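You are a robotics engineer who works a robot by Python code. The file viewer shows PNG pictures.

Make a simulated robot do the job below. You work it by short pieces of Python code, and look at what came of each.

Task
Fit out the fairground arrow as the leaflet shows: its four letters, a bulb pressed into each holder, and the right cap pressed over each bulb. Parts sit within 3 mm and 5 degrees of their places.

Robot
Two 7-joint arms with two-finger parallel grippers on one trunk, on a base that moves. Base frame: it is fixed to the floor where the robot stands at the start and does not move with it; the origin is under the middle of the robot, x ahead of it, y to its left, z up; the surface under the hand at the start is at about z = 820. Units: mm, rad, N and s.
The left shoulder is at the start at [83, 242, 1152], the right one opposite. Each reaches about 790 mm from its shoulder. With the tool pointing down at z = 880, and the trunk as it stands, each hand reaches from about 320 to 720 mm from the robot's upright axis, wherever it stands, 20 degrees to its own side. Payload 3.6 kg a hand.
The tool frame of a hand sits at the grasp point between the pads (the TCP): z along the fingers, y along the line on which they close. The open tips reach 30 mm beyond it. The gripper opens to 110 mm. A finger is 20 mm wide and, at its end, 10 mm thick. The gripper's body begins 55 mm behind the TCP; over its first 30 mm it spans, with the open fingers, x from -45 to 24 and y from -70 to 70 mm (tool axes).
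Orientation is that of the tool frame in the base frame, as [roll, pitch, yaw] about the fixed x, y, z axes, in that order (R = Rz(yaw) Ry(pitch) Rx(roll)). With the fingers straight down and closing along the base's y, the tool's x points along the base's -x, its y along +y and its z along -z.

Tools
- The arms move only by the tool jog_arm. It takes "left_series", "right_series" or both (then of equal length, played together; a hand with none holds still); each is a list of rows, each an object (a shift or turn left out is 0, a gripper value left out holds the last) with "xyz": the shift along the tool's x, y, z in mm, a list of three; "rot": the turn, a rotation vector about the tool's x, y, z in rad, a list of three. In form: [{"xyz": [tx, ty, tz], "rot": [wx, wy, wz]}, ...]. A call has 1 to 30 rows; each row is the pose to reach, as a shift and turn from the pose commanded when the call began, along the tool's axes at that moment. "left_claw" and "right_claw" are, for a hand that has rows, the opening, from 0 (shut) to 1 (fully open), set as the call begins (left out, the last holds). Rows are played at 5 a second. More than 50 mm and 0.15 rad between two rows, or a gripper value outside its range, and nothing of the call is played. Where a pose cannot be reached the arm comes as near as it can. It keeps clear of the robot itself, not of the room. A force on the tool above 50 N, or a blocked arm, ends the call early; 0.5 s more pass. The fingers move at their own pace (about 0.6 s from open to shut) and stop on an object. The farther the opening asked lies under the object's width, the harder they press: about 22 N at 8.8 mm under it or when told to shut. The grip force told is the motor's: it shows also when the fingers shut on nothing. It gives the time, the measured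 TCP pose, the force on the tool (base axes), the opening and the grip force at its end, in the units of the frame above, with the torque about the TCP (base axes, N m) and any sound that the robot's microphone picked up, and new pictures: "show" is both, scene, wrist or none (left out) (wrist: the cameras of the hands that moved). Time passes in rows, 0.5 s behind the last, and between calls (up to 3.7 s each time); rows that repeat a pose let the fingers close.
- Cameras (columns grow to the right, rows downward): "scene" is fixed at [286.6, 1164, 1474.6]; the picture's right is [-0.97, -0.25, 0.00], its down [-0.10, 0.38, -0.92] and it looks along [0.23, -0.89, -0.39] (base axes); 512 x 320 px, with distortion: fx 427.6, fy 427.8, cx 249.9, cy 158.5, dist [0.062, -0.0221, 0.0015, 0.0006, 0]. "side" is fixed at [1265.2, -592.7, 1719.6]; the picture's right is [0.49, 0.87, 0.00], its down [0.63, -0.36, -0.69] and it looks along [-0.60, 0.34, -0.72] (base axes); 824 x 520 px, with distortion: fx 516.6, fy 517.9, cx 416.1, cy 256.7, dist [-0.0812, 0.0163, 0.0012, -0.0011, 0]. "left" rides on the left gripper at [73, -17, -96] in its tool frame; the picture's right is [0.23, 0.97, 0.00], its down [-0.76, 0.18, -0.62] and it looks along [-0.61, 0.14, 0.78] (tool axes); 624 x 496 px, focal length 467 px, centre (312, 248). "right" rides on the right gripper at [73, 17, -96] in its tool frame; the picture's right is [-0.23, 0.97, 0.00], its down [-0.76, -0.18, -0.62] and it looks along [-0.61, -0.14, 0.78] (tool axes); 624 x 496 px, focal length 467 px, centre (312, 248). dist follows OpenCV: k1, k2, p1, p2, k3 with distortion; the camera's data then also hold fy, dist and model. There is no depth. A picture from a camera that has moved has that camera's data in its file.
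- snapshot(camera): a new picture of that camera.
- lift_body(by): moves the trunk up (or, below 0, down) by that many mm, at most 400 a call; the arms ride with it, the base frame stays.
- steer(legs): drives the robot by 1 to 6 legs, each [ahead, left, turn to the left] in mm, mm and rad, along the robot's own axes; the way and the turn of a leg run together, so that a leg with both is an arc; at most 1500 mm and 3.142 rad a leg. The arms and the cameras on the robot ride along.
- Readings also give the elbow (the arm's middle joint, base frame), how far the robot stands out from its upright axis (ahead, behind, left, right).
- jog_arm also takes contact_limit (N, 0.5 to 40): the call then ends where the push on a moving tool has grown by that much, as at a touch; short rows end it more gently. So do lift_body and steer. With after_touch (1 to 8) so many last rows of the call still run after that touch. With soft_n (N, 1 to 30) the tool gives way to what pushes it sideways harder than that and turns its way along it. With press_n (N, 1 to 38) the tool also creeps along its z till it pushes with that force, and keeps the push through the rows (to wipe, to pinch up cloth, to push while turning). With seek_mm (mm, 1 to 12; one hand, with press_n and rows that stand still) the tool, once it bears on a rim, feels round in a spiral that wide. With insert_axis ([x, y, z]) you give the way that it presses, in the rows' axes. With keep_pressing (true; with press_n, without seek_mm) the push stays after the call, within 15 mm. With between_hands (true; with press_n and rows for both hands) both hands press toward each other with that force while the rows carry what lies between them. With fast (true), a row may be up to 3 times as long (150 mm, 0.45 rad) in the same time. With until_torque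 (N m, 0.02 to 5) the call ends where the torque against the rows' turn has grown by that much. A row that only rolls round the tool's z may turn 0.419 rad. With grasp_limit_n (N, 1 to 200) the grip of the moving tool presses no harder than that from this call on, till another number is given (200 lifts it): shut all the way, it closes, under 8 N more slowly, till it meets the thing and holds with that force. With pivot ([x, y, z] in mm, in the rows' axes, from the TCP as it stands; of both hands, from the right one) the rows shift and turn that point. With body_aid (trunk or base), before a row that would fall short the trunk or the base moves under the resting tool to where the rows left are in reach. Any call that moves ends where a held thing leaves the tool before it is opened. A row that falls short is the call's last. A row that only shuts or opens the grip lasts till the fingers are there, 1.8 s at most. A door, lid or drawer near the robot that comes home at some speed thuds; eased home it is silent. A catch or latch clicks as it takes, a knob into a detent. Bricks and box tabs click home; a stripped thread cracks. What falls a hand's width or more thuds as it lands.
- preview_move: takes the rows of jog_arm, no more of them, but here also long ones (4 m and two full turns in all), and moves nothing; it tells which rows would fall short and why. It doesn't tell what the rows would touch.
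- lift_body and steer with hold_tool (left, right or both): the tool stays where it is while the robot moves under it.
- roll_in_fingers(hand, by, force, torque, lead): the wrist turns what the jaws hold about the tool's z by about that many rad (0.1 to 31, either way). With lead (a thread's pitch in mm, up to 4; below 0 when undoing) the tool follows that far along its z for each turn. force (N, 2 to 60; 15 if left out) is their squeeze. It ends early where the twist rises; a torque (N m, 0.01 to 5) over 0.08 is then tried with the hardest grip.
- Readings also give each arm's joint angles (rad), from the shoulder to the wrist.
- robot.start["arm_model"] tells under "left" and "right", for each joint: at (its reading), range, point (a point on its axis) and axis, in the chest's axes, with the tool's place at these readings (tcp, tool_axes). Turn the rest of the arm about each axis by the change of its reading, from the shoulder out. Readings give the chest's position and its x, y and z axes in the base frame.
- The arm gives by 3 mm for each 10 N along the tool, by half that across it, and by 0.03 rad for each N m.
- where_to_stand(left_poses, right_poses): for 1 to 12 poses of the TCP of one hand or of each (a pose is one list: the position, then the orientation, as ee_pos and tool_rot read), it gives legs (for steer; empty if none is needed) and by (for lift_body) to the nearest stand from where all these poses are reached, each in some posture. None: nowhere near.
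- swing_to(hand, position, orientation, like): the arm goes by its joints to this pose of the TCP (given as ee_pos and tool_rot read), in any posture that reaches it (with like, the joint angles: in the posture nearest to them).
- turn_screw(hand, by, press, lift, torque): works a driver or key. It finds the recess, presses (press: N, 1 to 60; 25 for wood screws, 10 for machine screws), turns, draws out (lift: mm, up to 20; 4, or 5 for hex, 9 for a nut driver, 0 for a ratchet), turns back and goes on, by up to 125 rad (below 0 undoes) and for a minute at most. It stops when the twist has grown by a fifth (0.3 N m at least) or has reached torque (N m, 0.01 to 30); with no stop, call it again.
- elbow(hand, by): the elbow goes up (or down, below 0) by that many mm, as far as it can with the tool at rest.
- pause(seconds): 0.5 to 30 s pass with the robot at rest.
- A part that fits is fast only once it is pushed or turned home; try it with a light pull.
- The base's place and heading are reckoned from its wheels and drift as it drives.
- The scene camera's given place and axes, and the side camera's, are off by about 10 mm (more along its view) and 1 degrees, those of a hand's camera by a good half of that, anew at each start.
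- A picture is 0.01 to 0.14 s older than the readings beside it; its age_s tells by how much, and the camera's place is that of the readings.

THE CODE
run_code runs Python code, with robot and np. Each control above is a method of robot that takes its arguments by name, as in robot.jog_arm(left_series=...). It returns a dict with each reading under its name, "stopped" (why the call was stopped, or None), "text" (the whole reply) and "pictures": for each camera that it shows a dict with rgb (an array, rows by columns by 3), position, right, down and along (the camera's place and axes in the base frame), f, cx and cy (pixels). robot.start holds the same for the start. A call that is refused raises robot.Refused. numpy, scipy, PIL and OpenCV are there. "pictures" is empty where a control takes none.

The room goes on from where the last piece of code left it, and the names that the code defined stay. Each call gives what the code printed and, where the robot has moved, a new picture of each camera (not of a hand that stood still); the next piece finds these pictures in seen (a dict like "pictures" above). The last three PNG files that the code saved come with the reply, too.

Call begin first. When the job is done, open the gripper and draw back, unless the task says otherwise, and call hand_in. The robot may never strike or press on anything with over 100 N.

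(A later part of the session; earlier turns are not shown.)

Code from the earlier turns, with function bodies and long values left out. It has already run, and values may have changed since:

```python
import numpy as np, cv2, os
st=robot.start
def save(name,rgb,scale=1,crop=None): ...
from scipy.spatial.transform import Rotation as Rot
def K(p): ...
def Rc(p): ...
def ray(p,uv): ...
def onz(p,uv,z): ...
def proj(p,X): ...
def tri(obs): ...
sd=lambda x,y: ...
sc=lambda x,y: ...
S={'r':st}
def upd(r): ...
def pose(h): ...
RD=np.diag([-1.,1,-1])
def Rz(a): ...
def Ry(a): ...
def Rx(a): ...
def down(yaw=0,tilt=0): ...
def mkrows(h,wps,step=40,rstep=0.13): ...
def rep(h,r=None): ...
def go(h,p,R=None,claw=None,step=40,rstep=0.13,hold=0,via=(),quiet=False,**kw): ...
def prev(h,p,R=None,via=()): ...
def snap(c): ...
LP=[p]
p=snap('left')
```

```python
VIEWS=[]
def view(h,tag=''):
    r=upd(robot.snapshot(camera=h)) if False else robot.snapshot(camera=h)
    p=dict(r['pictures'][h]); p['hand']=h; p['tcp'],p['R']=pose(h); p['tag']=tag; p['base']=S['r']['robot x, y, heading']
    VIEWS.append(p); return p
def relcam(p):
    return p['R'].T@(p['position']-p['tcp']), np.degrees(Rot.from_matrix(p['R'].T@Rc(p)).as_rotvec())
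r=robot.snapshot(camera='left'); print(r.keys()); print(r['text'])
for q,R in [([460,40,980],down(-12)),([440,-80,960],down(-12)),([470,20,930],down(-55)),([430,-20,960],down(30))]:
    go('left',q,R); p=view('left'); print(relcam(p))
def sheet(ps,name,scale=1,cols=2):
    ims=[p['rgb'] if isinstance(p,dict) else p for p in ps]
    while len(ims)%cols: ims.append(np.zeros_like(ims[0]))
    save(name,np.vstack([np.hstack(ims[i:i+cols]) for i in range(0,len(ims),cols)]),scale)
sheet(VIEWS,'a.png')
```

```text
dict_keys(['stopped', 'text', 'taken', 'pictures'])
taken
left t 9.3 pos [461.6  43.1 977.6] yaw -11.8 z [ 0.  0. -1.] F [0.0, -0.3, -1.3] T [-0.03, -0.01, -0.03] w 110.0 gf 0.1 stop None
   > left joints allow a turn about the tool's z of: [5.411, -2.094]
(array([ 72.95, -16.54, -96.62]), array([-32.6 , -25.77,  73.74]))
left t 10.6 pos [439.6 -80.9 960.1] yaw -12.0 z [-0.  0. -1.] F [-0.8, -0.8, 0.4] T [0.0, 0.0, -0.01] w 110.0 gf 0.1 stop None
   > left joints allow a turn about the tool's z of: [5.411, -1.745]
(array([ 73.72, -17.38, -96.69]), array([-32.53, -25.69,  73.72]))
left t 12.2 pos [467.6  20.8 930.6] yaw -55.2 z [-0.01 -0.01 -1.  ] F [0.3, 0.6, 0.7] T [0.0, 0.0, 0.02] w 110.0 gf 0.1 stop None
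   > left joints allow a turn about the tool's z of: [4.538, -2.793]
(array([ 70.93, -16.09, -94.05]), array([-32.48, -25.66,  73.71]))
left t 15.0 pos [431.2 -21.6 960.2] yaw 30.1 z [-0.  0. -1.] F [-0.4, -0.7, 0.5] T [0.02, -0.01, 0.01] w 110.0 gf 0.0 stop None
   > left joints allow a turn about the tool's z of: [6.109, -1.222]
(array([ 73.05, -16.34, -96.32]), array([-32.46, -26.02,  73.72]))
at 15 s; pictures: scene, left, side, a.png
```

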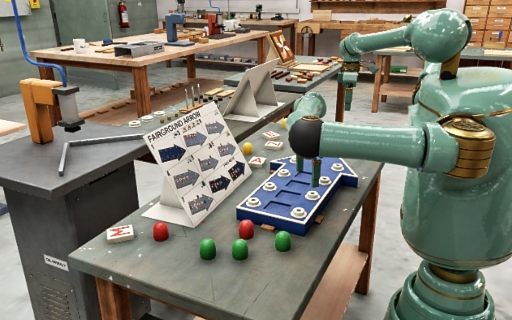

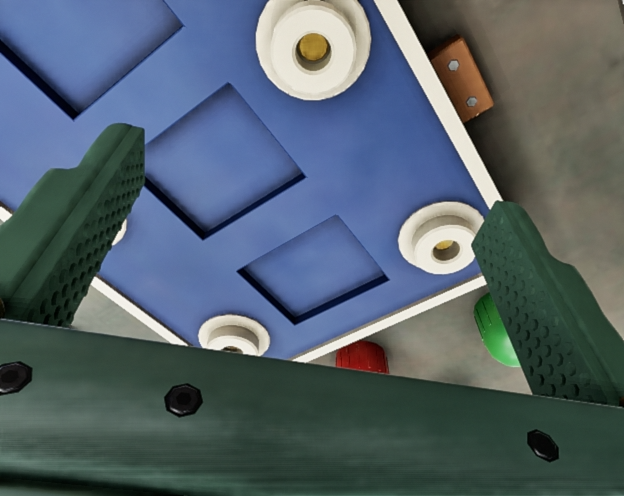

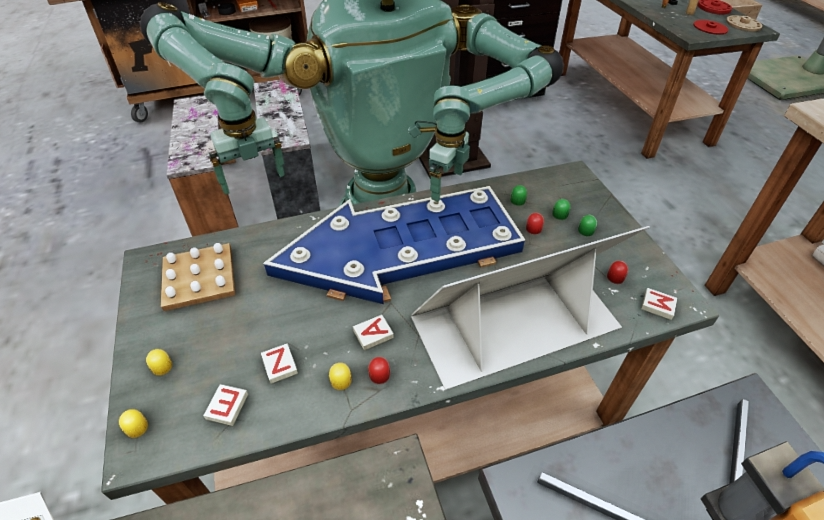

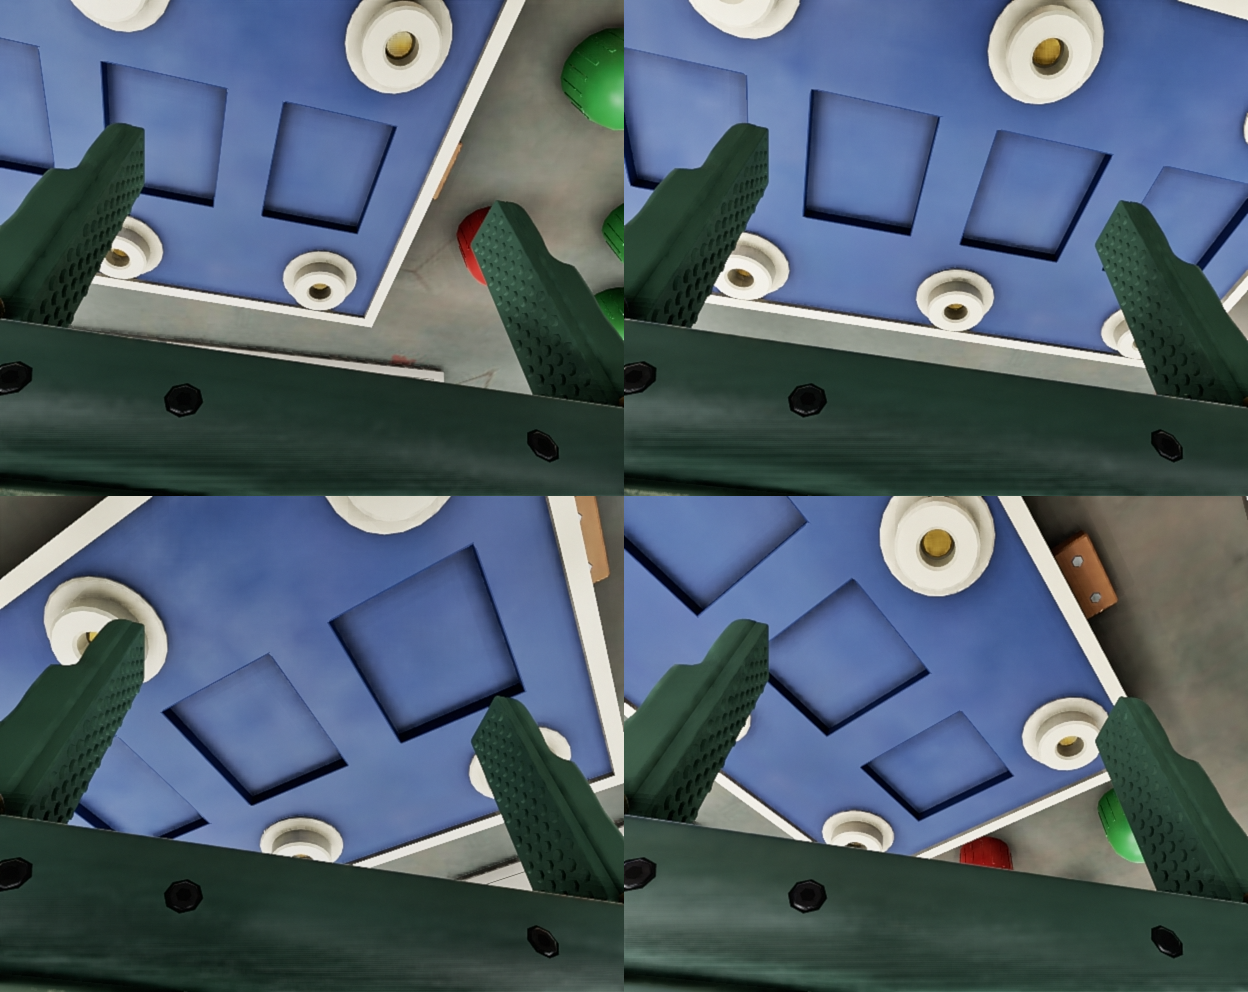

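```python
def rest(t=0.5): return upd(robot.pause(seconds=t))
for i in range(3):
    r=rest(); rep('left'); p=snap('left'); p['tcp'],p['R']=pose('left'); print(p['position'],relcam(p))
print(r['text'])
for nm,h,q in [('M','left',[900,250,830]),('r2','left',[790,230,830]),('E','right',[653,-676,830]),('y3','right',[625,-845,830]),('r3','right',[745,-380,830]),('tray','right',[240,-690,850])]:
    r=robot.where_to_stand(**{h+'_poses':[q+[np.pi,0,np.pi]]}); print(nm,r['text'])
```

```text
left t 15.5 pos [431.6 -21.8 959.8] yaw 30.0 z [-0.  0. -1.] F [-0.3, 0.2, 0.0] T [-0.01, -0.03, -0.01] w 110.0 gf 0.1 stop None
[ 376.5  -72.6 1056.1] (array([ 72.93, -16.1 , -96.5 ]), array([-32.31, -25.99,  73.79]))
left t 16.0 pos [431.5 -21.8 959.8] yaw 30.0 z [-0.  0. -1.] F [0.6, 0.0, 0.1] T [0.03, 0.02, 0.02] w 110.0 gf 0.1 stop None
[ 377.3  -71.6 1055. ] (array([ 71.65, -15.69, -95.4 ]), array([-32.39, -25.95,  73.85]))
left t 16.5 pos [431.6 -21.8 959.8] yaw 30.0 z [-0.  0. -1.] F [-0.1, 0.7, 0.1] T [0.0, 0.02, 0.04] w 110.0 gf 0.1 stop None
[ 377.3  -71.6 1055. ] (array([ 71.73, -15.64, -95.4 ]), array([-32.39, -25.95,  73.84]))
clock: 16.5
left_ee_pos: [431.6, -21.8, 959.8]
left_tool_rot: [3.138, 0.002, -2.618]
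left_wrist_force: [-0.1, 0.7, 0.1]
left_mean force: [-0.06, 0.25, 0.13]
left_wrist_torque: [0.0, 0.02, 0.04]
left_grip_width: 110.0
left_grip_force: 0.1
left_joint angles: [1.789, 0.169, -1.616, 1.723, 2.189, -1.852, 2.66]
left_elbow: [394.8, 266.7, 1159.8]
right_ee_pos: [339.9, -457.2, 1075.9]
right_tool_rot: [-3.141, -0.001, -3.139]
right_wrist_force: [-0.2, -0.5, -0.2]
right_mean force: [0.2, -0.17, -0.14]
right_wrist_torque: [0.02, 0.02, -0.01]
right_grip_width: 109.8
right_grip_force: 0.1
right_joint angles: [0.534, 2.087, -0.309, 2.084, 2.553, -1.698, 0.82]
right_elbow: [59.5, -515.5, 1297.5]
trunk travel left (down, up): [-269.0, 494.0]
robot x, y, heading: [-2.4, 1.0, 0.001]
stands out: [490.0, 270.0, 316.0, 591.0]
chest position: [65.0, 0.3, 1154.6]
chest axes: [[0.984, 0.0, -0.1784], [0.0, 1.0, 0.0002], [0.1784, -0.0002, 0.984]]
M legs: [[75.0, 225.0, 0.0], [0.0, 0.0, -1.047]]
by: -200.0
r2 legs: [[75.0, 75.0, 0.0], [0.0, 0.0, -0.524]]
by: -100.0
E legs: [[0.0, -300.0, 0.0], [0.0, 0.0, 0.524]]
by: -100.0
y3 legs: [[-75.0, -600.0, 0.0], [0.0, 0.0, 0.524]]
by: -100.0
r3 legs: [[0.0, -75.0, 0.0], [0.0, 0.0, 0.524]]
by: -200.0
tray legs: []
by: -100.0
at 16 s; pictures: scene, side
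```

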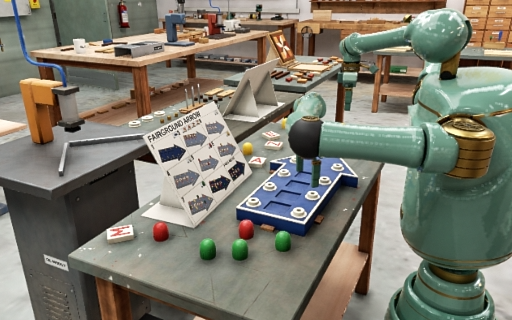

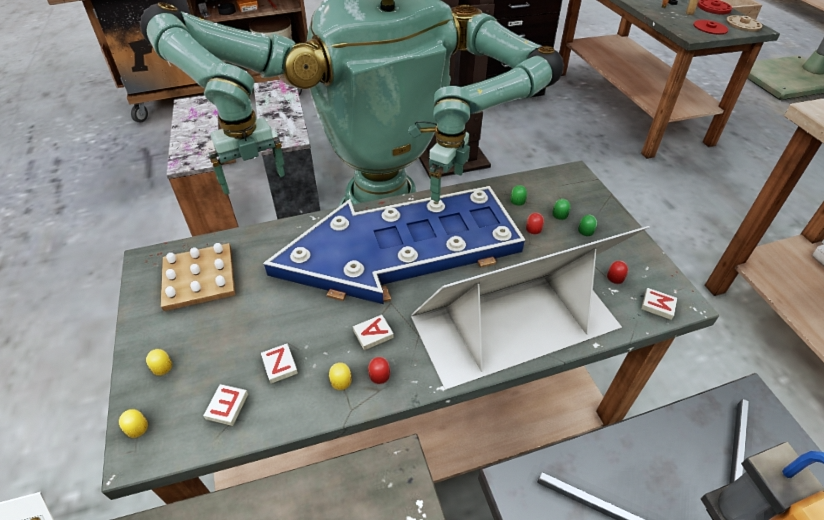

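```python
VIEWS=[]
def view(h,tag='',wait=0.5):
    if wait: rest(wait)
    r=robot.snapshot(camera=h)
    p=dict(r['pictures'][h]); p['hand']=h; p['tcp'],p['R']=pose(h); p['tag']=tag; p['base']=S['r']['robot x, y, heading']; p['w']=S['r'][h+'_grip_width']
    VIEWS.append(p); return p
def lookpose(h,C,yaw,z,ahead,tilt=0):
    a=np.radians(yaw+(13 if h=='left' else -13))
    return [C[0]-ahead*np.cos(a),C[1]-ahead*np.sin(a),z],down(yaw,tilt)
C=(490,-20)
for yaw,z,ah,tl in [(60,1020,90,0),(20,1040,90,0),(-25,1050,90,0),(-25,960,30,0),(-25,1020,-40,-25),(-70,1020,90,0),(-110,1000,70,0),(-150,1000,70,0),(-195,1020,70,0)]:
    q,R=lookpose('left',C,yaw,z,ah,tl)
    rows=mkrows('left',[(q,R)]); t=robot.preview_move(left_series=rows)['text']
    if 'every row' not in t: print(yaw,t); continue
    go('left',q,R,quiet=True); p=view('left','cal'); print(p['tcp'],relcam(p))
sheet(VIEWS,'a.png',0.8,3)
```

```text
[ 464.2 -107.1 1020.4] (array([ 72.92, -15.87, -95.79]), array([-32.46, -25.87,  73.82]))
[ 412.1  -67.5 1040.8] (array([ 71.99, -18.11, -95.08]), array([-32.5 , -25.71,  73.8 ]))
[ 403.3   -0.8 1050. ] (array([ 74.12, -16.66, -95.44]), array([-32.49, -25.85,  73.71]))
[461.1 -14.6 961.9] (array([ 73.66, -17.97, -95.33]), array([-32.43, -25.81,  73.74]))
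-25 left hand would fall short: row 4 (row 4: joint 5, 6 at its end (1 is at the shoulder); short by 4.0 mm and 0.017 rad; another posture of the arm reaches the last pose; with body_aid the robot looks for a place from which the rows are in reach)
[ 441.2   55.3 1015.8] (array([ 72.49, -15.78, -96.47]), array([-32.53, -25.94,  73.76]))
[ 499.8   49.9 1000.9] (array([ 71.6 , -17.46, -96.49]), array([-32.57, -25.89,  73.77]))
[540.5  27.7 999.3] (array([ 72.04, -17.19, -97.04]), array([-32.57, -25.8 ,  73.69]))
[ 559.6  -22.4 1021.7] (array([ 72.39, -15.65, -95.76]), array([-32.53, -25.88,  73.67]))
at 35 s; pictures: scene, left, side, a.png
```

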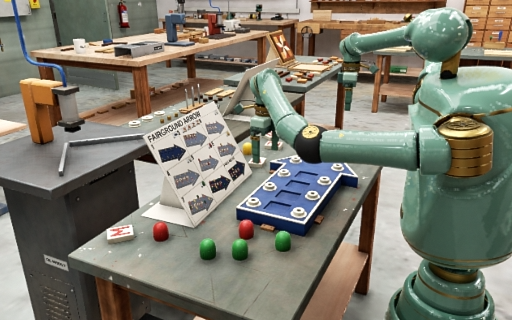

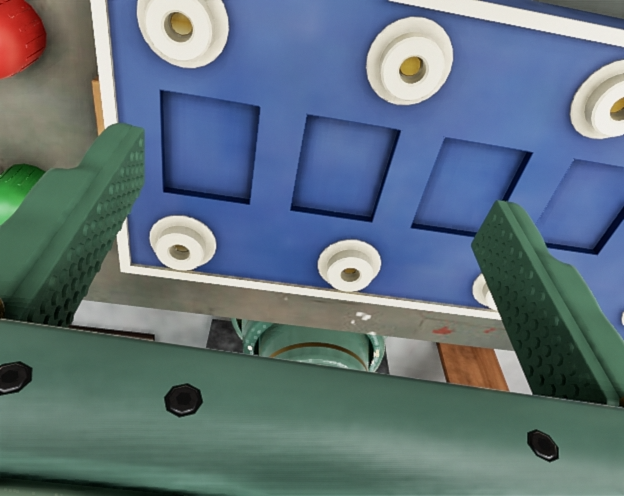

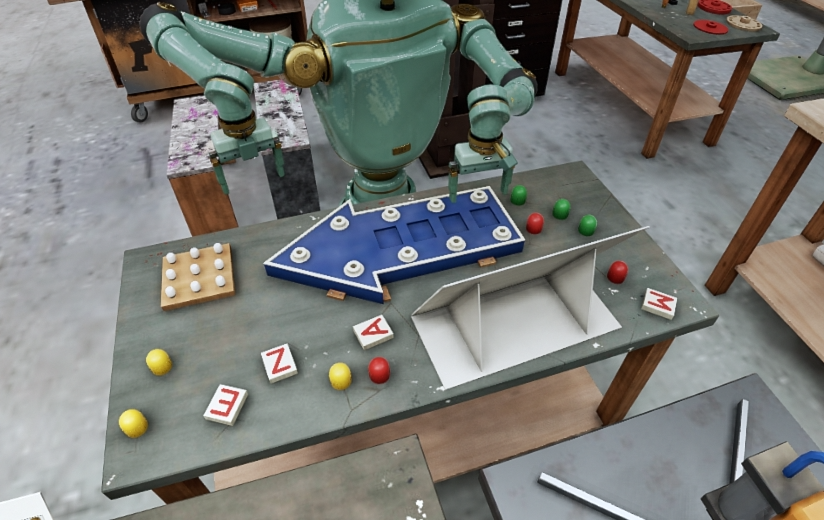

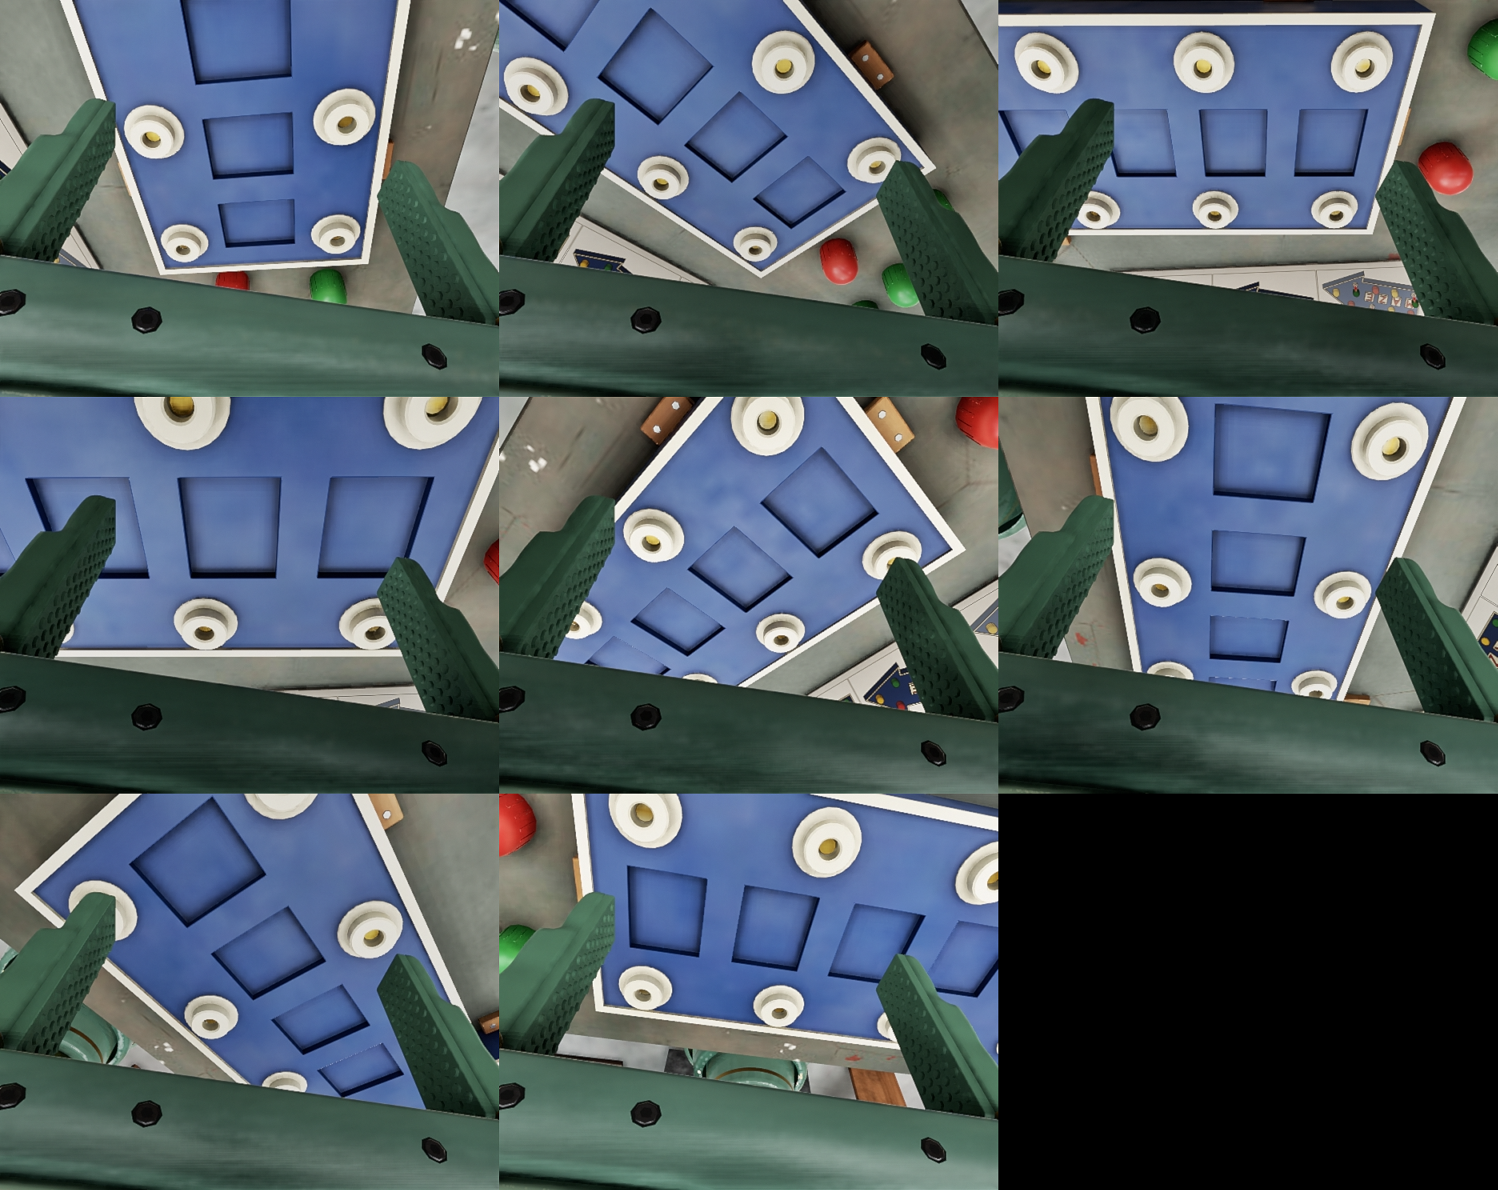

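```python
def trygo(h,q,R,**kw):
    rows=mkrows(h,list(kw.get('via',()))+[(q,R)]); t=robot.preview_move(**{h+'_series':rows})['text']
    if 'every row' not in t: print('SKIP',q,t); return None
    return go(h,q,R,**kw)
go('left',[500,50,1020],down(-100),quiet=True)
n0=len(VIEWS)
for q,R in [([480,60,990],Rx(-25)@down(-25)),([450,-100,990],Rx(22)@down(-25)),([400,0,960],down(-25,20)),([560,-10,1000],down(-25,-22))]:
    if trygo('left',q,R,quiet=True): view('left','cal')
go('left',[430,280,1050],down(-12))
C=(470,-170)
for yaw,z,ah in [(0,1050,90),(-45,1020,90),(-80,1000,70),(0,960,40),(45,1020,90),(90,1000,80),(135,1000,70),(180,1020,70)]:
    q,R=lookpose('right',C,yaw,z,ah)
    if trygo('right',q,R,quiet=True): view('right','cal')
sheet(VIEWS[n0:],'a.png',0.7,4)
rep('right')
```

```text
SKIP [560, -10, 1000] left hand would fall short: row 6 (row 6: the arm is stretched; short by 6.0 mm and 0.017 rad; the last pose is in reach with the trunk moved by -50.0 mm; with body_aid the robot looks for a place from which the rows are in reach)
left t 47.6 pos [ 429.8  279.9 1051.2] yaw -12.3 z [-0.   -0.01 -1.  ] F [0.8, -0.6, 0.5] T [0.01, -0.01, -0.05] w 110.0 gf 0.2 stop None
   > left joints allow a turn about the tool's z of: [5.061, -1.92]
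SKIP [np.float64(422.3072662190116), np.float64(-93.67567134592166), 1020] right hand would fall short: row 6, 7 (row 6: joint 1, 2 at its end (1 is at the shoulder); short by 4.0 mm and 0.035 rad; another posture of the arm reaches the last pose; with body_aid the robot looks for a place from which the rows are in reach)
SKIP [np.float64(473.6635169370061), np.float64(-100.09593256717983), 1000] right hand would fall short: row 9, 10, 11 (row 9: joint 1, 2 at its end (1 is at the shoulder); short by 13.0 mm and 0.122 rad; another posture of the arm reaches the last pose; with body_aid the robot looks for a place from which the rows are in reach)
right t 62.2 pos [ 538.2 -186.9 1019.4] yaw -179.9 z [ 0. -0. -1.] F [0.9, 0.4, 0.4] T [0.0, 0.03, 0.01] w 109.8 gf 0.0 stop None
at 62 s; pictures: scene, right, left, side, a.png
```

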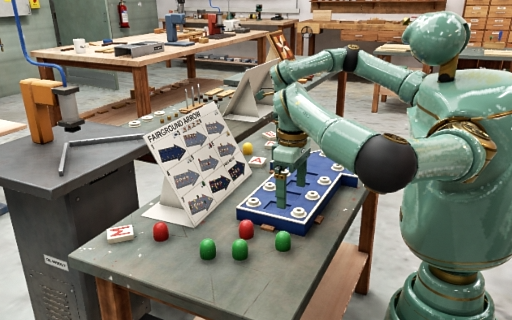

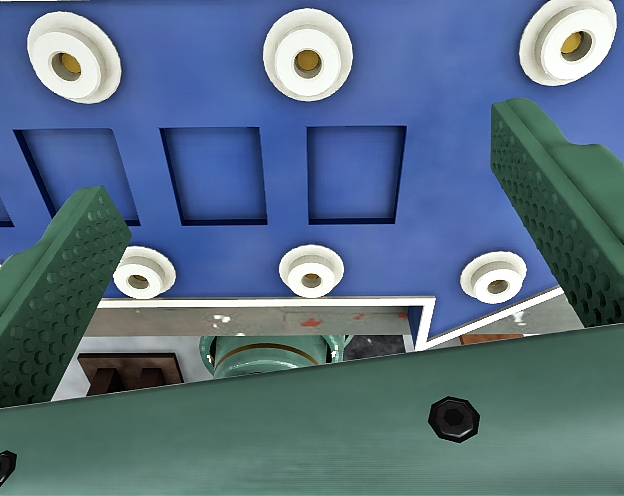

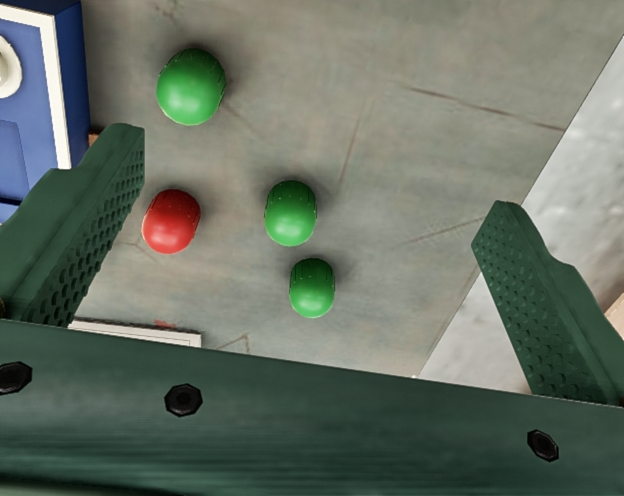

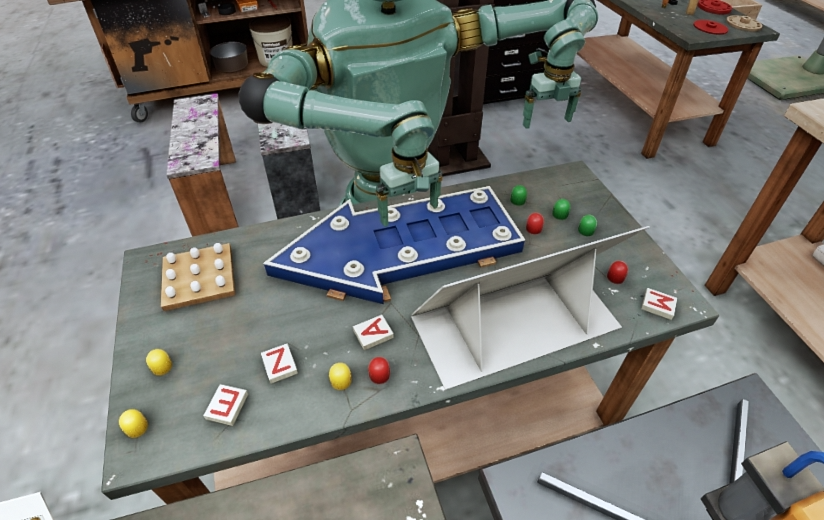

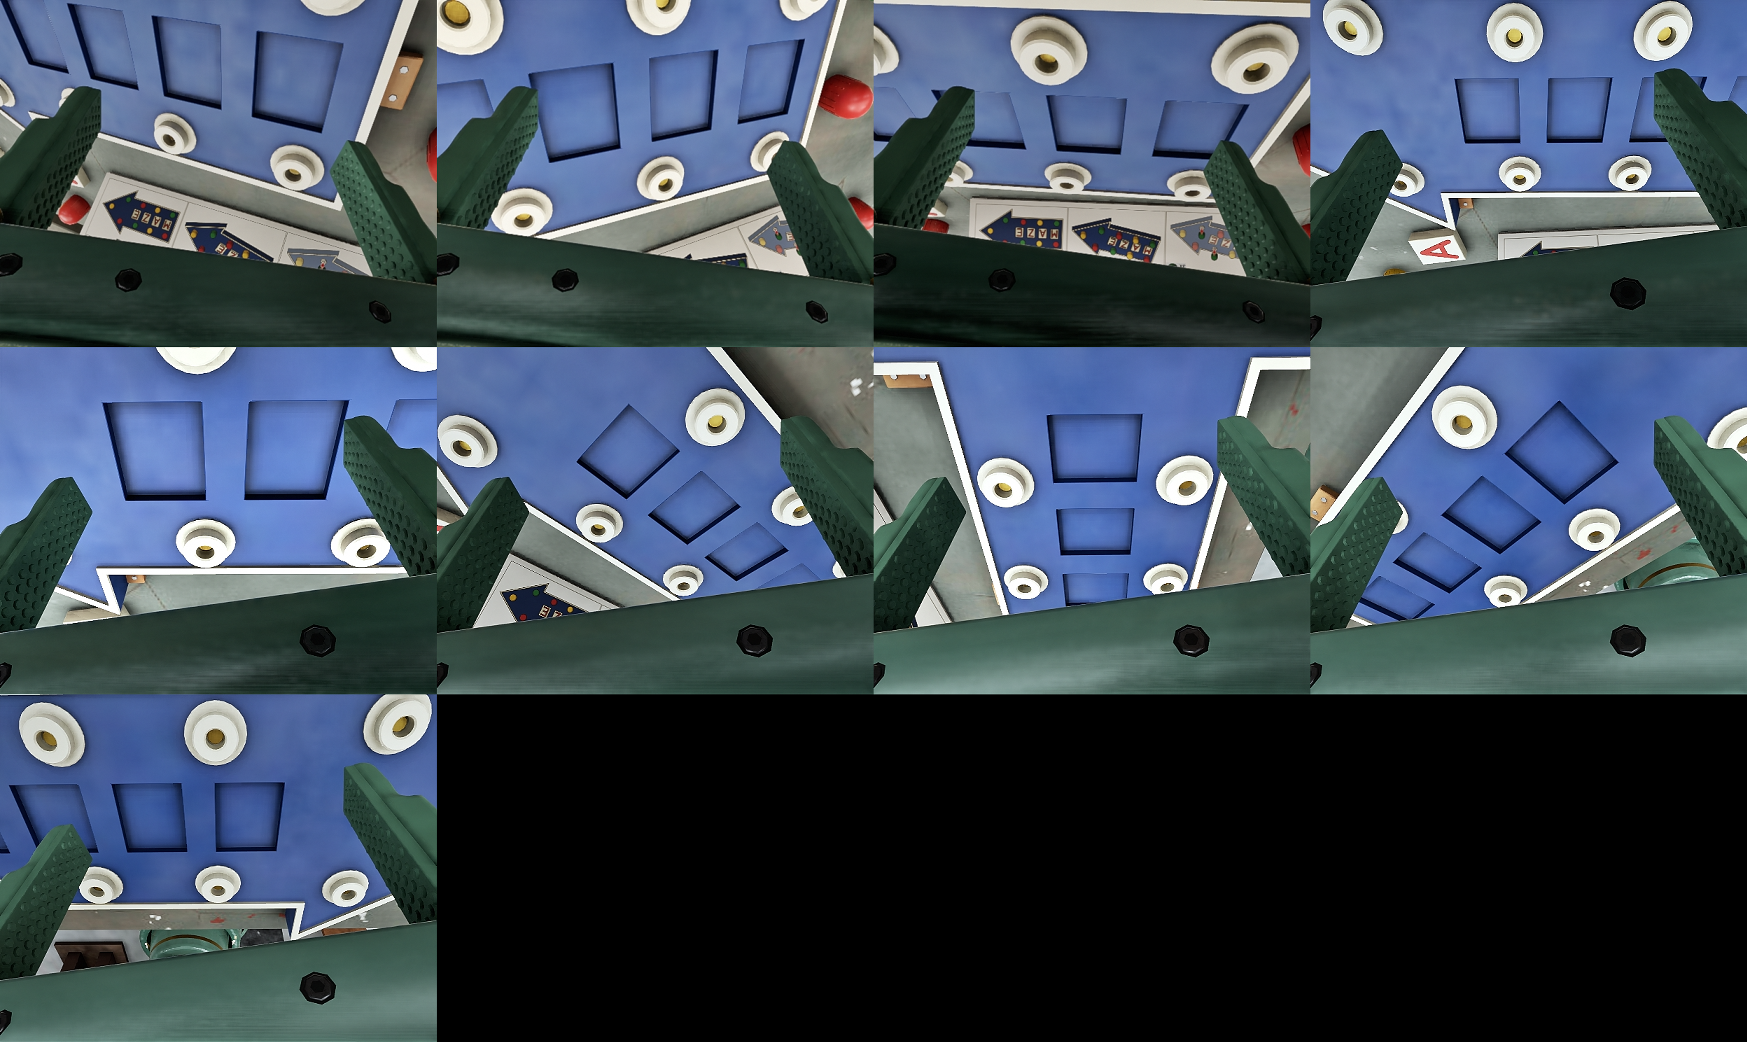

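```python
n0=len(VIEWS)
for q,R in [([480,-260,1010],down(90)),([430,-380,1010],down(45)),([350,-330,1030],down(0)),([420,-400,980],down(10)),([420,-250,990],Rx(22)@down(10)),([450,-260,990],Rx(-22)@down(10)),([400,-200,960],down(10,22))]:
    if trygo('right',q,R,quiet=True): view('right','cal')
go('right',[400,-420,1050],down(0))
sheet(VIEWS[n0:],'a.png',0.6,4)
print(len(VIEWS))
save('b.png',VIEWS[16]['rgb'],5,(230,0,430,310))
```

```text
right t 79.5 pos [ 399.1 -420.  1050. ] yaw 0.1 z [ 0.01  0.01 -1.  ] F [0.0, 1.1, 0.3] T [-0.01, -0.01, 0.0] w 109.8 gf 0.1 stop None
   > right joints allow a turn about the tool's z of: [2.618, -4.363]
24
at 79 s; pictures: scene, right, side, a.png, b.png
```

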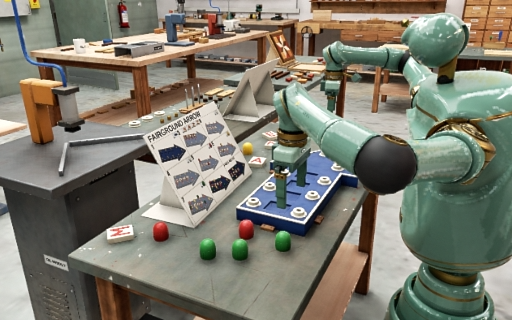

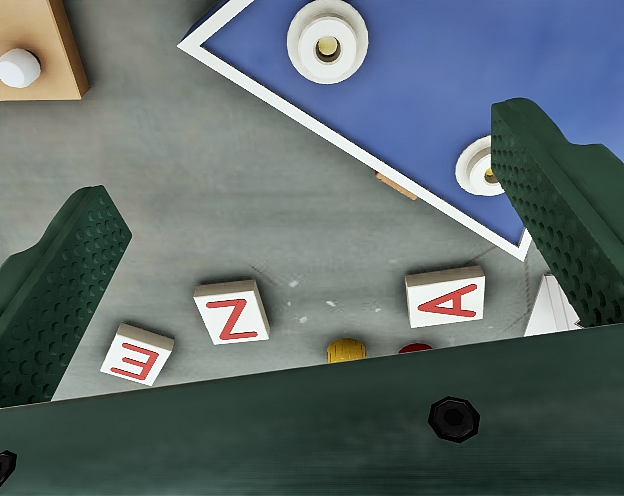

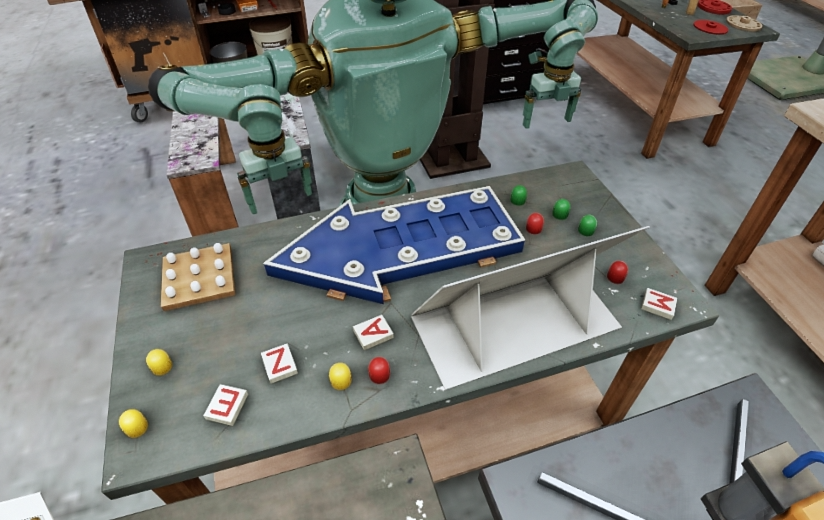

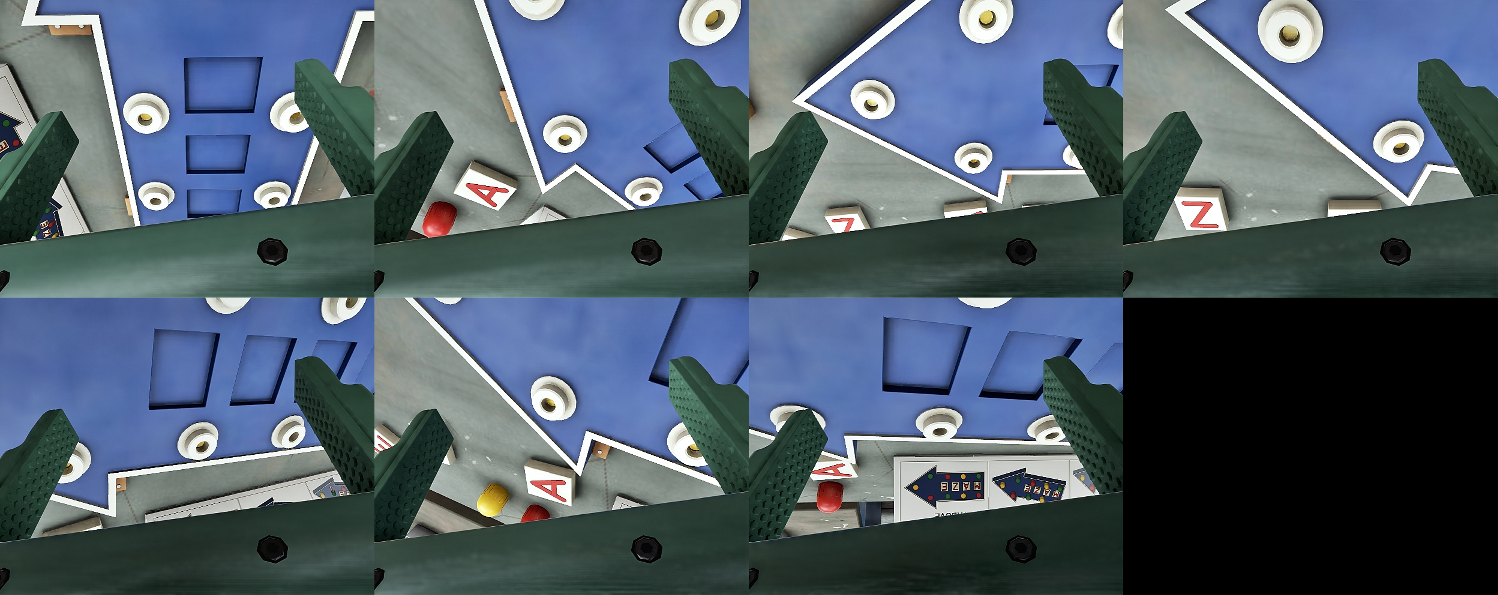

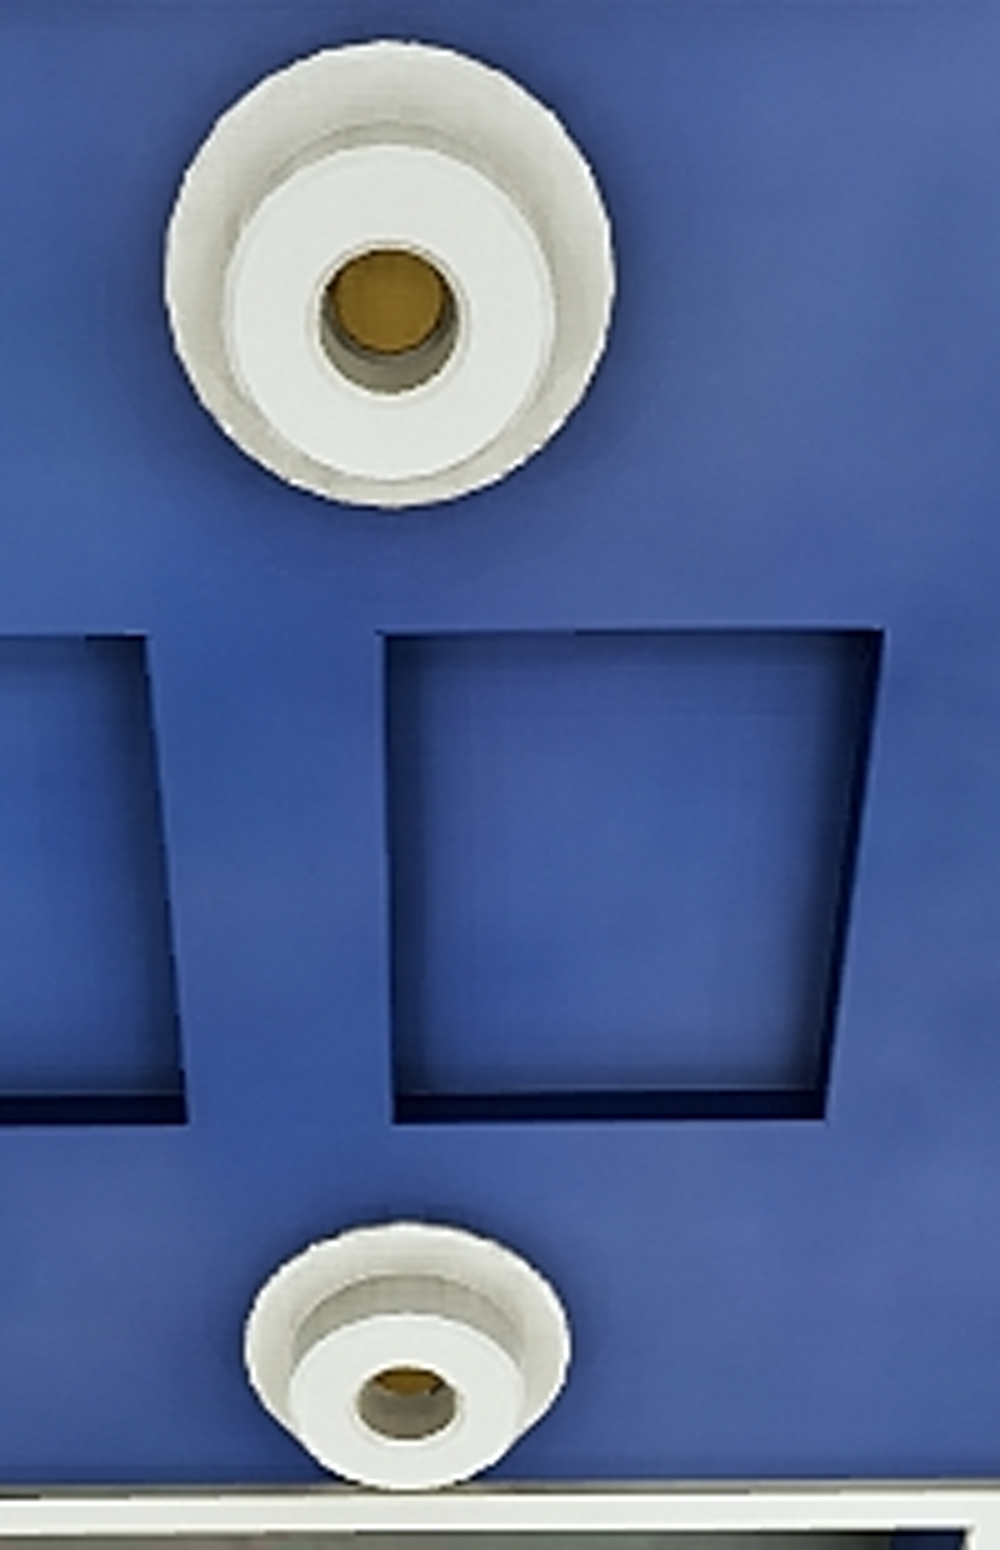

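```python
from scipy.optimize import least_squares
from scipy import ndimage as ndi
def holes(p,dbg=None):
    im=p['rgb'].astype(np.float32); g=im.min(2)
    g=cv2.GaussianBlur(g,(0,0),0.5)
    m=(g>165).astype(np.uint8)
    cs,hi=cv2.findContours(m,cv2.RETR_CCOMP,cv2.CHAIN_APPROX_NONE); out=[]
    if hi is None: return out
    for c,hh in zip(cs,hi[0]):
        if hh[3]<0 or len(c)<25 or len(c)>260: continue
        e=cv2.fitEllipse(c); a=cv2.contourArea(c)
        if abs(a/(np.pi*e[1][0]*e[1][1]/4)-1)>0.06 or min(e[1])/max(e[1])<0.45: continue
        cx,cy=e[0]; pts=[]
        th=np.radians(e[2]); 
        for t in np.linspace(0,2*np.pi,32,endpoint=False):
            d=np.array([e[1][0]/2*np.cos(t),e[1][1]/2*np.sin(t)]); d=np.array([[np.cos(th),-np.sin(th)],[np.sin(th),np.cos(th)]])@d
            L=np.linalg.norm(d);u=d/L; s=np.arange(-3.5,2.01,0.1)
            v=ndi.map_coordinates(g,[cy+(L+s)*u[1],cx+(L+s)*u[0]],order=3,prefilter=False)
            gr=np.gradient(v); k=np.argmax(gr); w=np.clip(gr-0.6*gr[k],0,None); ss=(w*s).sum()/w.sum()
            pts.append([cx+(L+ss)*u[0],cy+(L+ss)*u[1]])
        out.append((np.array([cx,cy]),np.array(pts)))
    return out
NOM={}
for h in('left','right'):
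    rc=[relcam(p) for p in VIEWS if p['hand']==h]
    NOM[h]=(np.mean([a for a,b in rc],0),Rot.from_rotvec(np.mean([b for a,b in rc],0),degrees=True).as_matrix()); print(NOM[h])
HE={h:np.zeros(6) for h in NOM}
def cam(p,he=None,dv=None):
    h=p['hand']; he=HE[h] if he is None else he
    t,R=p['tcp'],p['R']
    if dv is not None: t=t+dv[:3]; R=Rot.from_rotvec(dv[3:]).as_matrix()@R
    o=t+R@(NOM[h][0]+he[:3]); M=R@NOM[h][1]@Rot.from_rotvec(he[3:]).as_matrix()
    return o,M
F=467.2; CC=np.array([311.5,247.5])
def bp(c,uv,z):
    o,M=c; uv=np.atleast_2d(uv); v=np.c_[(uv-CC)/F,np.ones(len(uv))]@M.T
    return o+v*((z-o[2])/v[:,2])[:,None]
def pj(c,X):
    o,M=c; q=(np.atleast_2d(X)-o)@M; return q[:,:2]/q[:,2:]*F+CC
for i,p in enumerate(VIEWS):
    p['holes']=holes(p); print(i,p['hand'],[np.round(bp(cam(p),c,845)[0,:2]).tolist() for c,_ in p['holes']])
```

```text
(array([ 72.74, -17.02, -95.71]), array([[ 0.23, -0.76, -0.61],
       [ 0.97,  0.18,  0.14],
       [ 0.  , -0.62,  0.78]]))
(array([ 71.88,  16.36, -95.84]), array([[-0.23, -0.76, -0.61],
       [ 0.97, -0.18, -0.14],
       [ 0.  , -0.62,  0.78]]))
0 left [[591.0, 71.0], [436.0, 104.0], [565.0, -56.0], [409.0, -23.0]]
1 left [[603.0, 67.0], [576.0, -61.0], [447.0, 100.0], [550.0, -189.0], [420.0, -28.0]]
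2 left [[609.0, 53.0], [582.0, -75.0], [555.0, -202.0], [427.0, -43.0], [455.0, 86.0], [400.0, -171.0]]
3 left [[585.0, -77.0], [613.0, 55.0]]
4 left [[577.0, -90.0], [421.0, -59.0], [448.0, 70.0]]
5 left [[566.0, -94.0], [409.0, -62.0], [311.0, -1.0], [594.0, 34.0], [435.0, 67.0]]
6 left [[397.0, -59.0], [554.0, -92.0]]
7 left [[390.0, -47.0], [417.0, 82.0], [546.0, -80.0], [573.0, 49.0]]
8 left [[606.0, 40.0], [578.0, -90.0]]
9 left [[556.0, -192.0], [584.0, -61.0]]
10 left [[608.0, -84.0], [471.0, 88.0], [442.0, -50.0]]
11 right [[551.0, -201.0], [581.0, -69.0], [391.0, -166.0], [421.0, -33.0], [352.0, -307.0]]
12 right [[556.0, -202.0], [587.0, -64.0]]
13 right [[587.0, -55.0], [558.0, -189.0], [534.0, -335.0], [396.0, -153.0]]
14 right [[580.0, -43.0], [416.0, -7.0], [551.0, -178.0], [386.0, -141.0]]
15 right [[404.0, -6.0], [374.0, -141.0], [539.0, -177.0]]
16 right [[329.0, -290.0], [398.0, -15.0], [369.0, -147.0], [560.0, -50.0], [530.0, -183.0], [506.0, -329.0]]
17 right [[577.0, -44.0], [414.0, -8.0], [548.0, -177.0]]
18 right [[554.0, -164.0], [530.0, -312.0], [351.0, -271.0]]
19 right [[534.0, -324.0], [420.0, -427.0], [358.0, -285.0]]
20 right [[533.0, -309.0], [413.0, -415.0]]
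21 right [[552.0, -183.0], [581.0, -48.0]]
22 right [[527.0, -338.0]]
23 right [[570.0, -193.0]]
at 79 s; pictures: none, as the robot has not moved
```

```python
HN=['F1','F2','F3','F4','T','N1','N2','N3','N4']
H0=np.array([[590,60],[562,-68],[536,-192],[512,-322],[405,-418],[440,85],[412,-35],[385,-160],[345,-290.]])
obs=[]
for i,p in enumerate(VIEWS):
    for c,pts in p['holes']:
        X=bp(cam(p),c,872)[0,:2]; d=np.linalg.norm(H0-X,axis=1); k=d.argmin()
        if d[k]<30: obs.append((i,k,pts))
print(len(obs))
nv=len(VIEWS)
def unpack(x): return dict(left=x[:6],right=x[6:12]),x[12:30].reshape(9,2),x[30],x[31],x[32:].reshape(nv,6)
def res(x):
    he,H,z,rh,dv=unpack(x); out=[]
    cs=[cam(p,he[p['hand']],dv[i]) for i,p in enumerate(VIEWS)]
    for i,k,pts in obs:
        X=bp(cs[i],pts,z); out.append((np.linalg.norm(X[:,:2]-H[k],axis=1)-rh)/0.5)
    out.append((dv/np.array([.4,.4,.4,.0015,.0015,.0015])).ravel())
    for h in he: out.append(he[h]/np.array([6,6,6,.012,.012,.012]))
    return np.concatenate(out)
x0=np.r_[np.zeros(12),H0.ravel(),872,7,np.zeros(nv*6)]
sol=least_squares(res,x0,x_scale='jac',loss='soft_l1')
he,H,zh,rh,dv=unpack(sol.x)
np.set_printoptions(precision=3)
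print({h:(he[h][:3],np.degrees(he[h][3:])) for h in he}); print(H,zh,rh); print(np.c_[dv[:,:3],dv[:,3:]*1000].round(2))
r_=res(sol.x); print(np.std(r_[:len(obs)*32])*.5)
cov=np.linalg.inv(sol.jac.T@sol.jac); print(np.sqrt(np.diag(cov))[:32])
print(np.linalg.norm(np.diff(H,axis=0),axis=1))
```

```text
76
{'left': (array([ 5.35 , -3.496, -2.205]), array([-0.496, -0.368,  0.256])), 'right': (array([-5.905,  4.588,  7.155]), array([-0.37 ,  0.018, -0.338]))}
[[ 582.455   46.107]
 [ 557.178  -71.327]
 [ 531.896 -188.648]
 [ 511.356 -317.2  ]
 [ 410.047 -407.86 ]
 [ 439.663   76.797]
 [ 414.365  -40.616]
 [ 389.139 -157.973]
 [ 355.027 -283.573]] 872.1900003079384 6.8606994843406435
[[-0.14 -0.01  0.8  -0.01  0.19  0.22]
 [ 1.   -0.62 -1.02 -0.93 -0.25 -0.01]
 [-0.16 -0.01 -0.37  0.23  0.58  0.28]
 [-0.15  0.08 -0.35  0.01  0.42  0.14]
 [ 1.05  0.83  0.33  0.43  0.1  -0.46]
 [-0.13 -0.37  0.38 -1.68 -0.12 -1.1 ]
 [ 0.12 -0.35  0.97 -1.24  0.07 -0.17]
 [ 0.02  0.04  0.01  0.34 -0.21  1.57]
 [ 0.23 -0.07  0.53 -0.33 -1.34 -0.29]
 [ 0.14  0.32 -0.33  0.7   0.01  0.15]
 [-0.86 -0.36 -1.22 -0.57  0.62 -0.01]
 [-0.19  0.45 -0.49  0.6   1.53 -0.24]
 [-0.93  0.14  0.67  0.52 -0.19  0.82]
 [-0.25 -0.13 -0.29 -0.2   0.92  0.04]
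 [ 0.62  0.14 -0.35 -0.11 -0.15 -1.16]
 [ 0.02  0.75  0.03 -0.07  0.06 -0.82]
 [-0.16 -0.02  1.12  1.04  0.53 -1.05]
 [-0.86 -0.21  0.26  1.19  0.77  0.93]
 [ 0.15 -0.1  -0.02 -1.04 -0.51  0.32]
 [-0.36  0.75 -0.21  1.63  0.31  0.23]
 [ 0.61 -0.76 -0.28 -1.25  0.06  0.15]
 [ 0.25 -0.07  0.09 -0.58 -0.52  0.22]
 [ 0.26  0.03  0.06  0.09 -0.35  0.21]
 [-0.01  0.05  0.1   0.08 -0.47  0.1 ]]
0.1999635466600804
[0.321 0.364 0.748 0.001 0.001 0.001 0.337 0.337 0.742 0.001 0.001 0.001 0.286 0.284 0.189 0.175 0.194 0.186 0.301 0.312 0.414 0.483 0.286 0.3   0.192 0.197
 0.196 0.211 0.296 0.341 0.633 0.014]
[120.124 120.014 130.183 135.951 485.561 120.107 120.037 130.15 ]
at 79 s; pictures: none, as the robot has not moved
```

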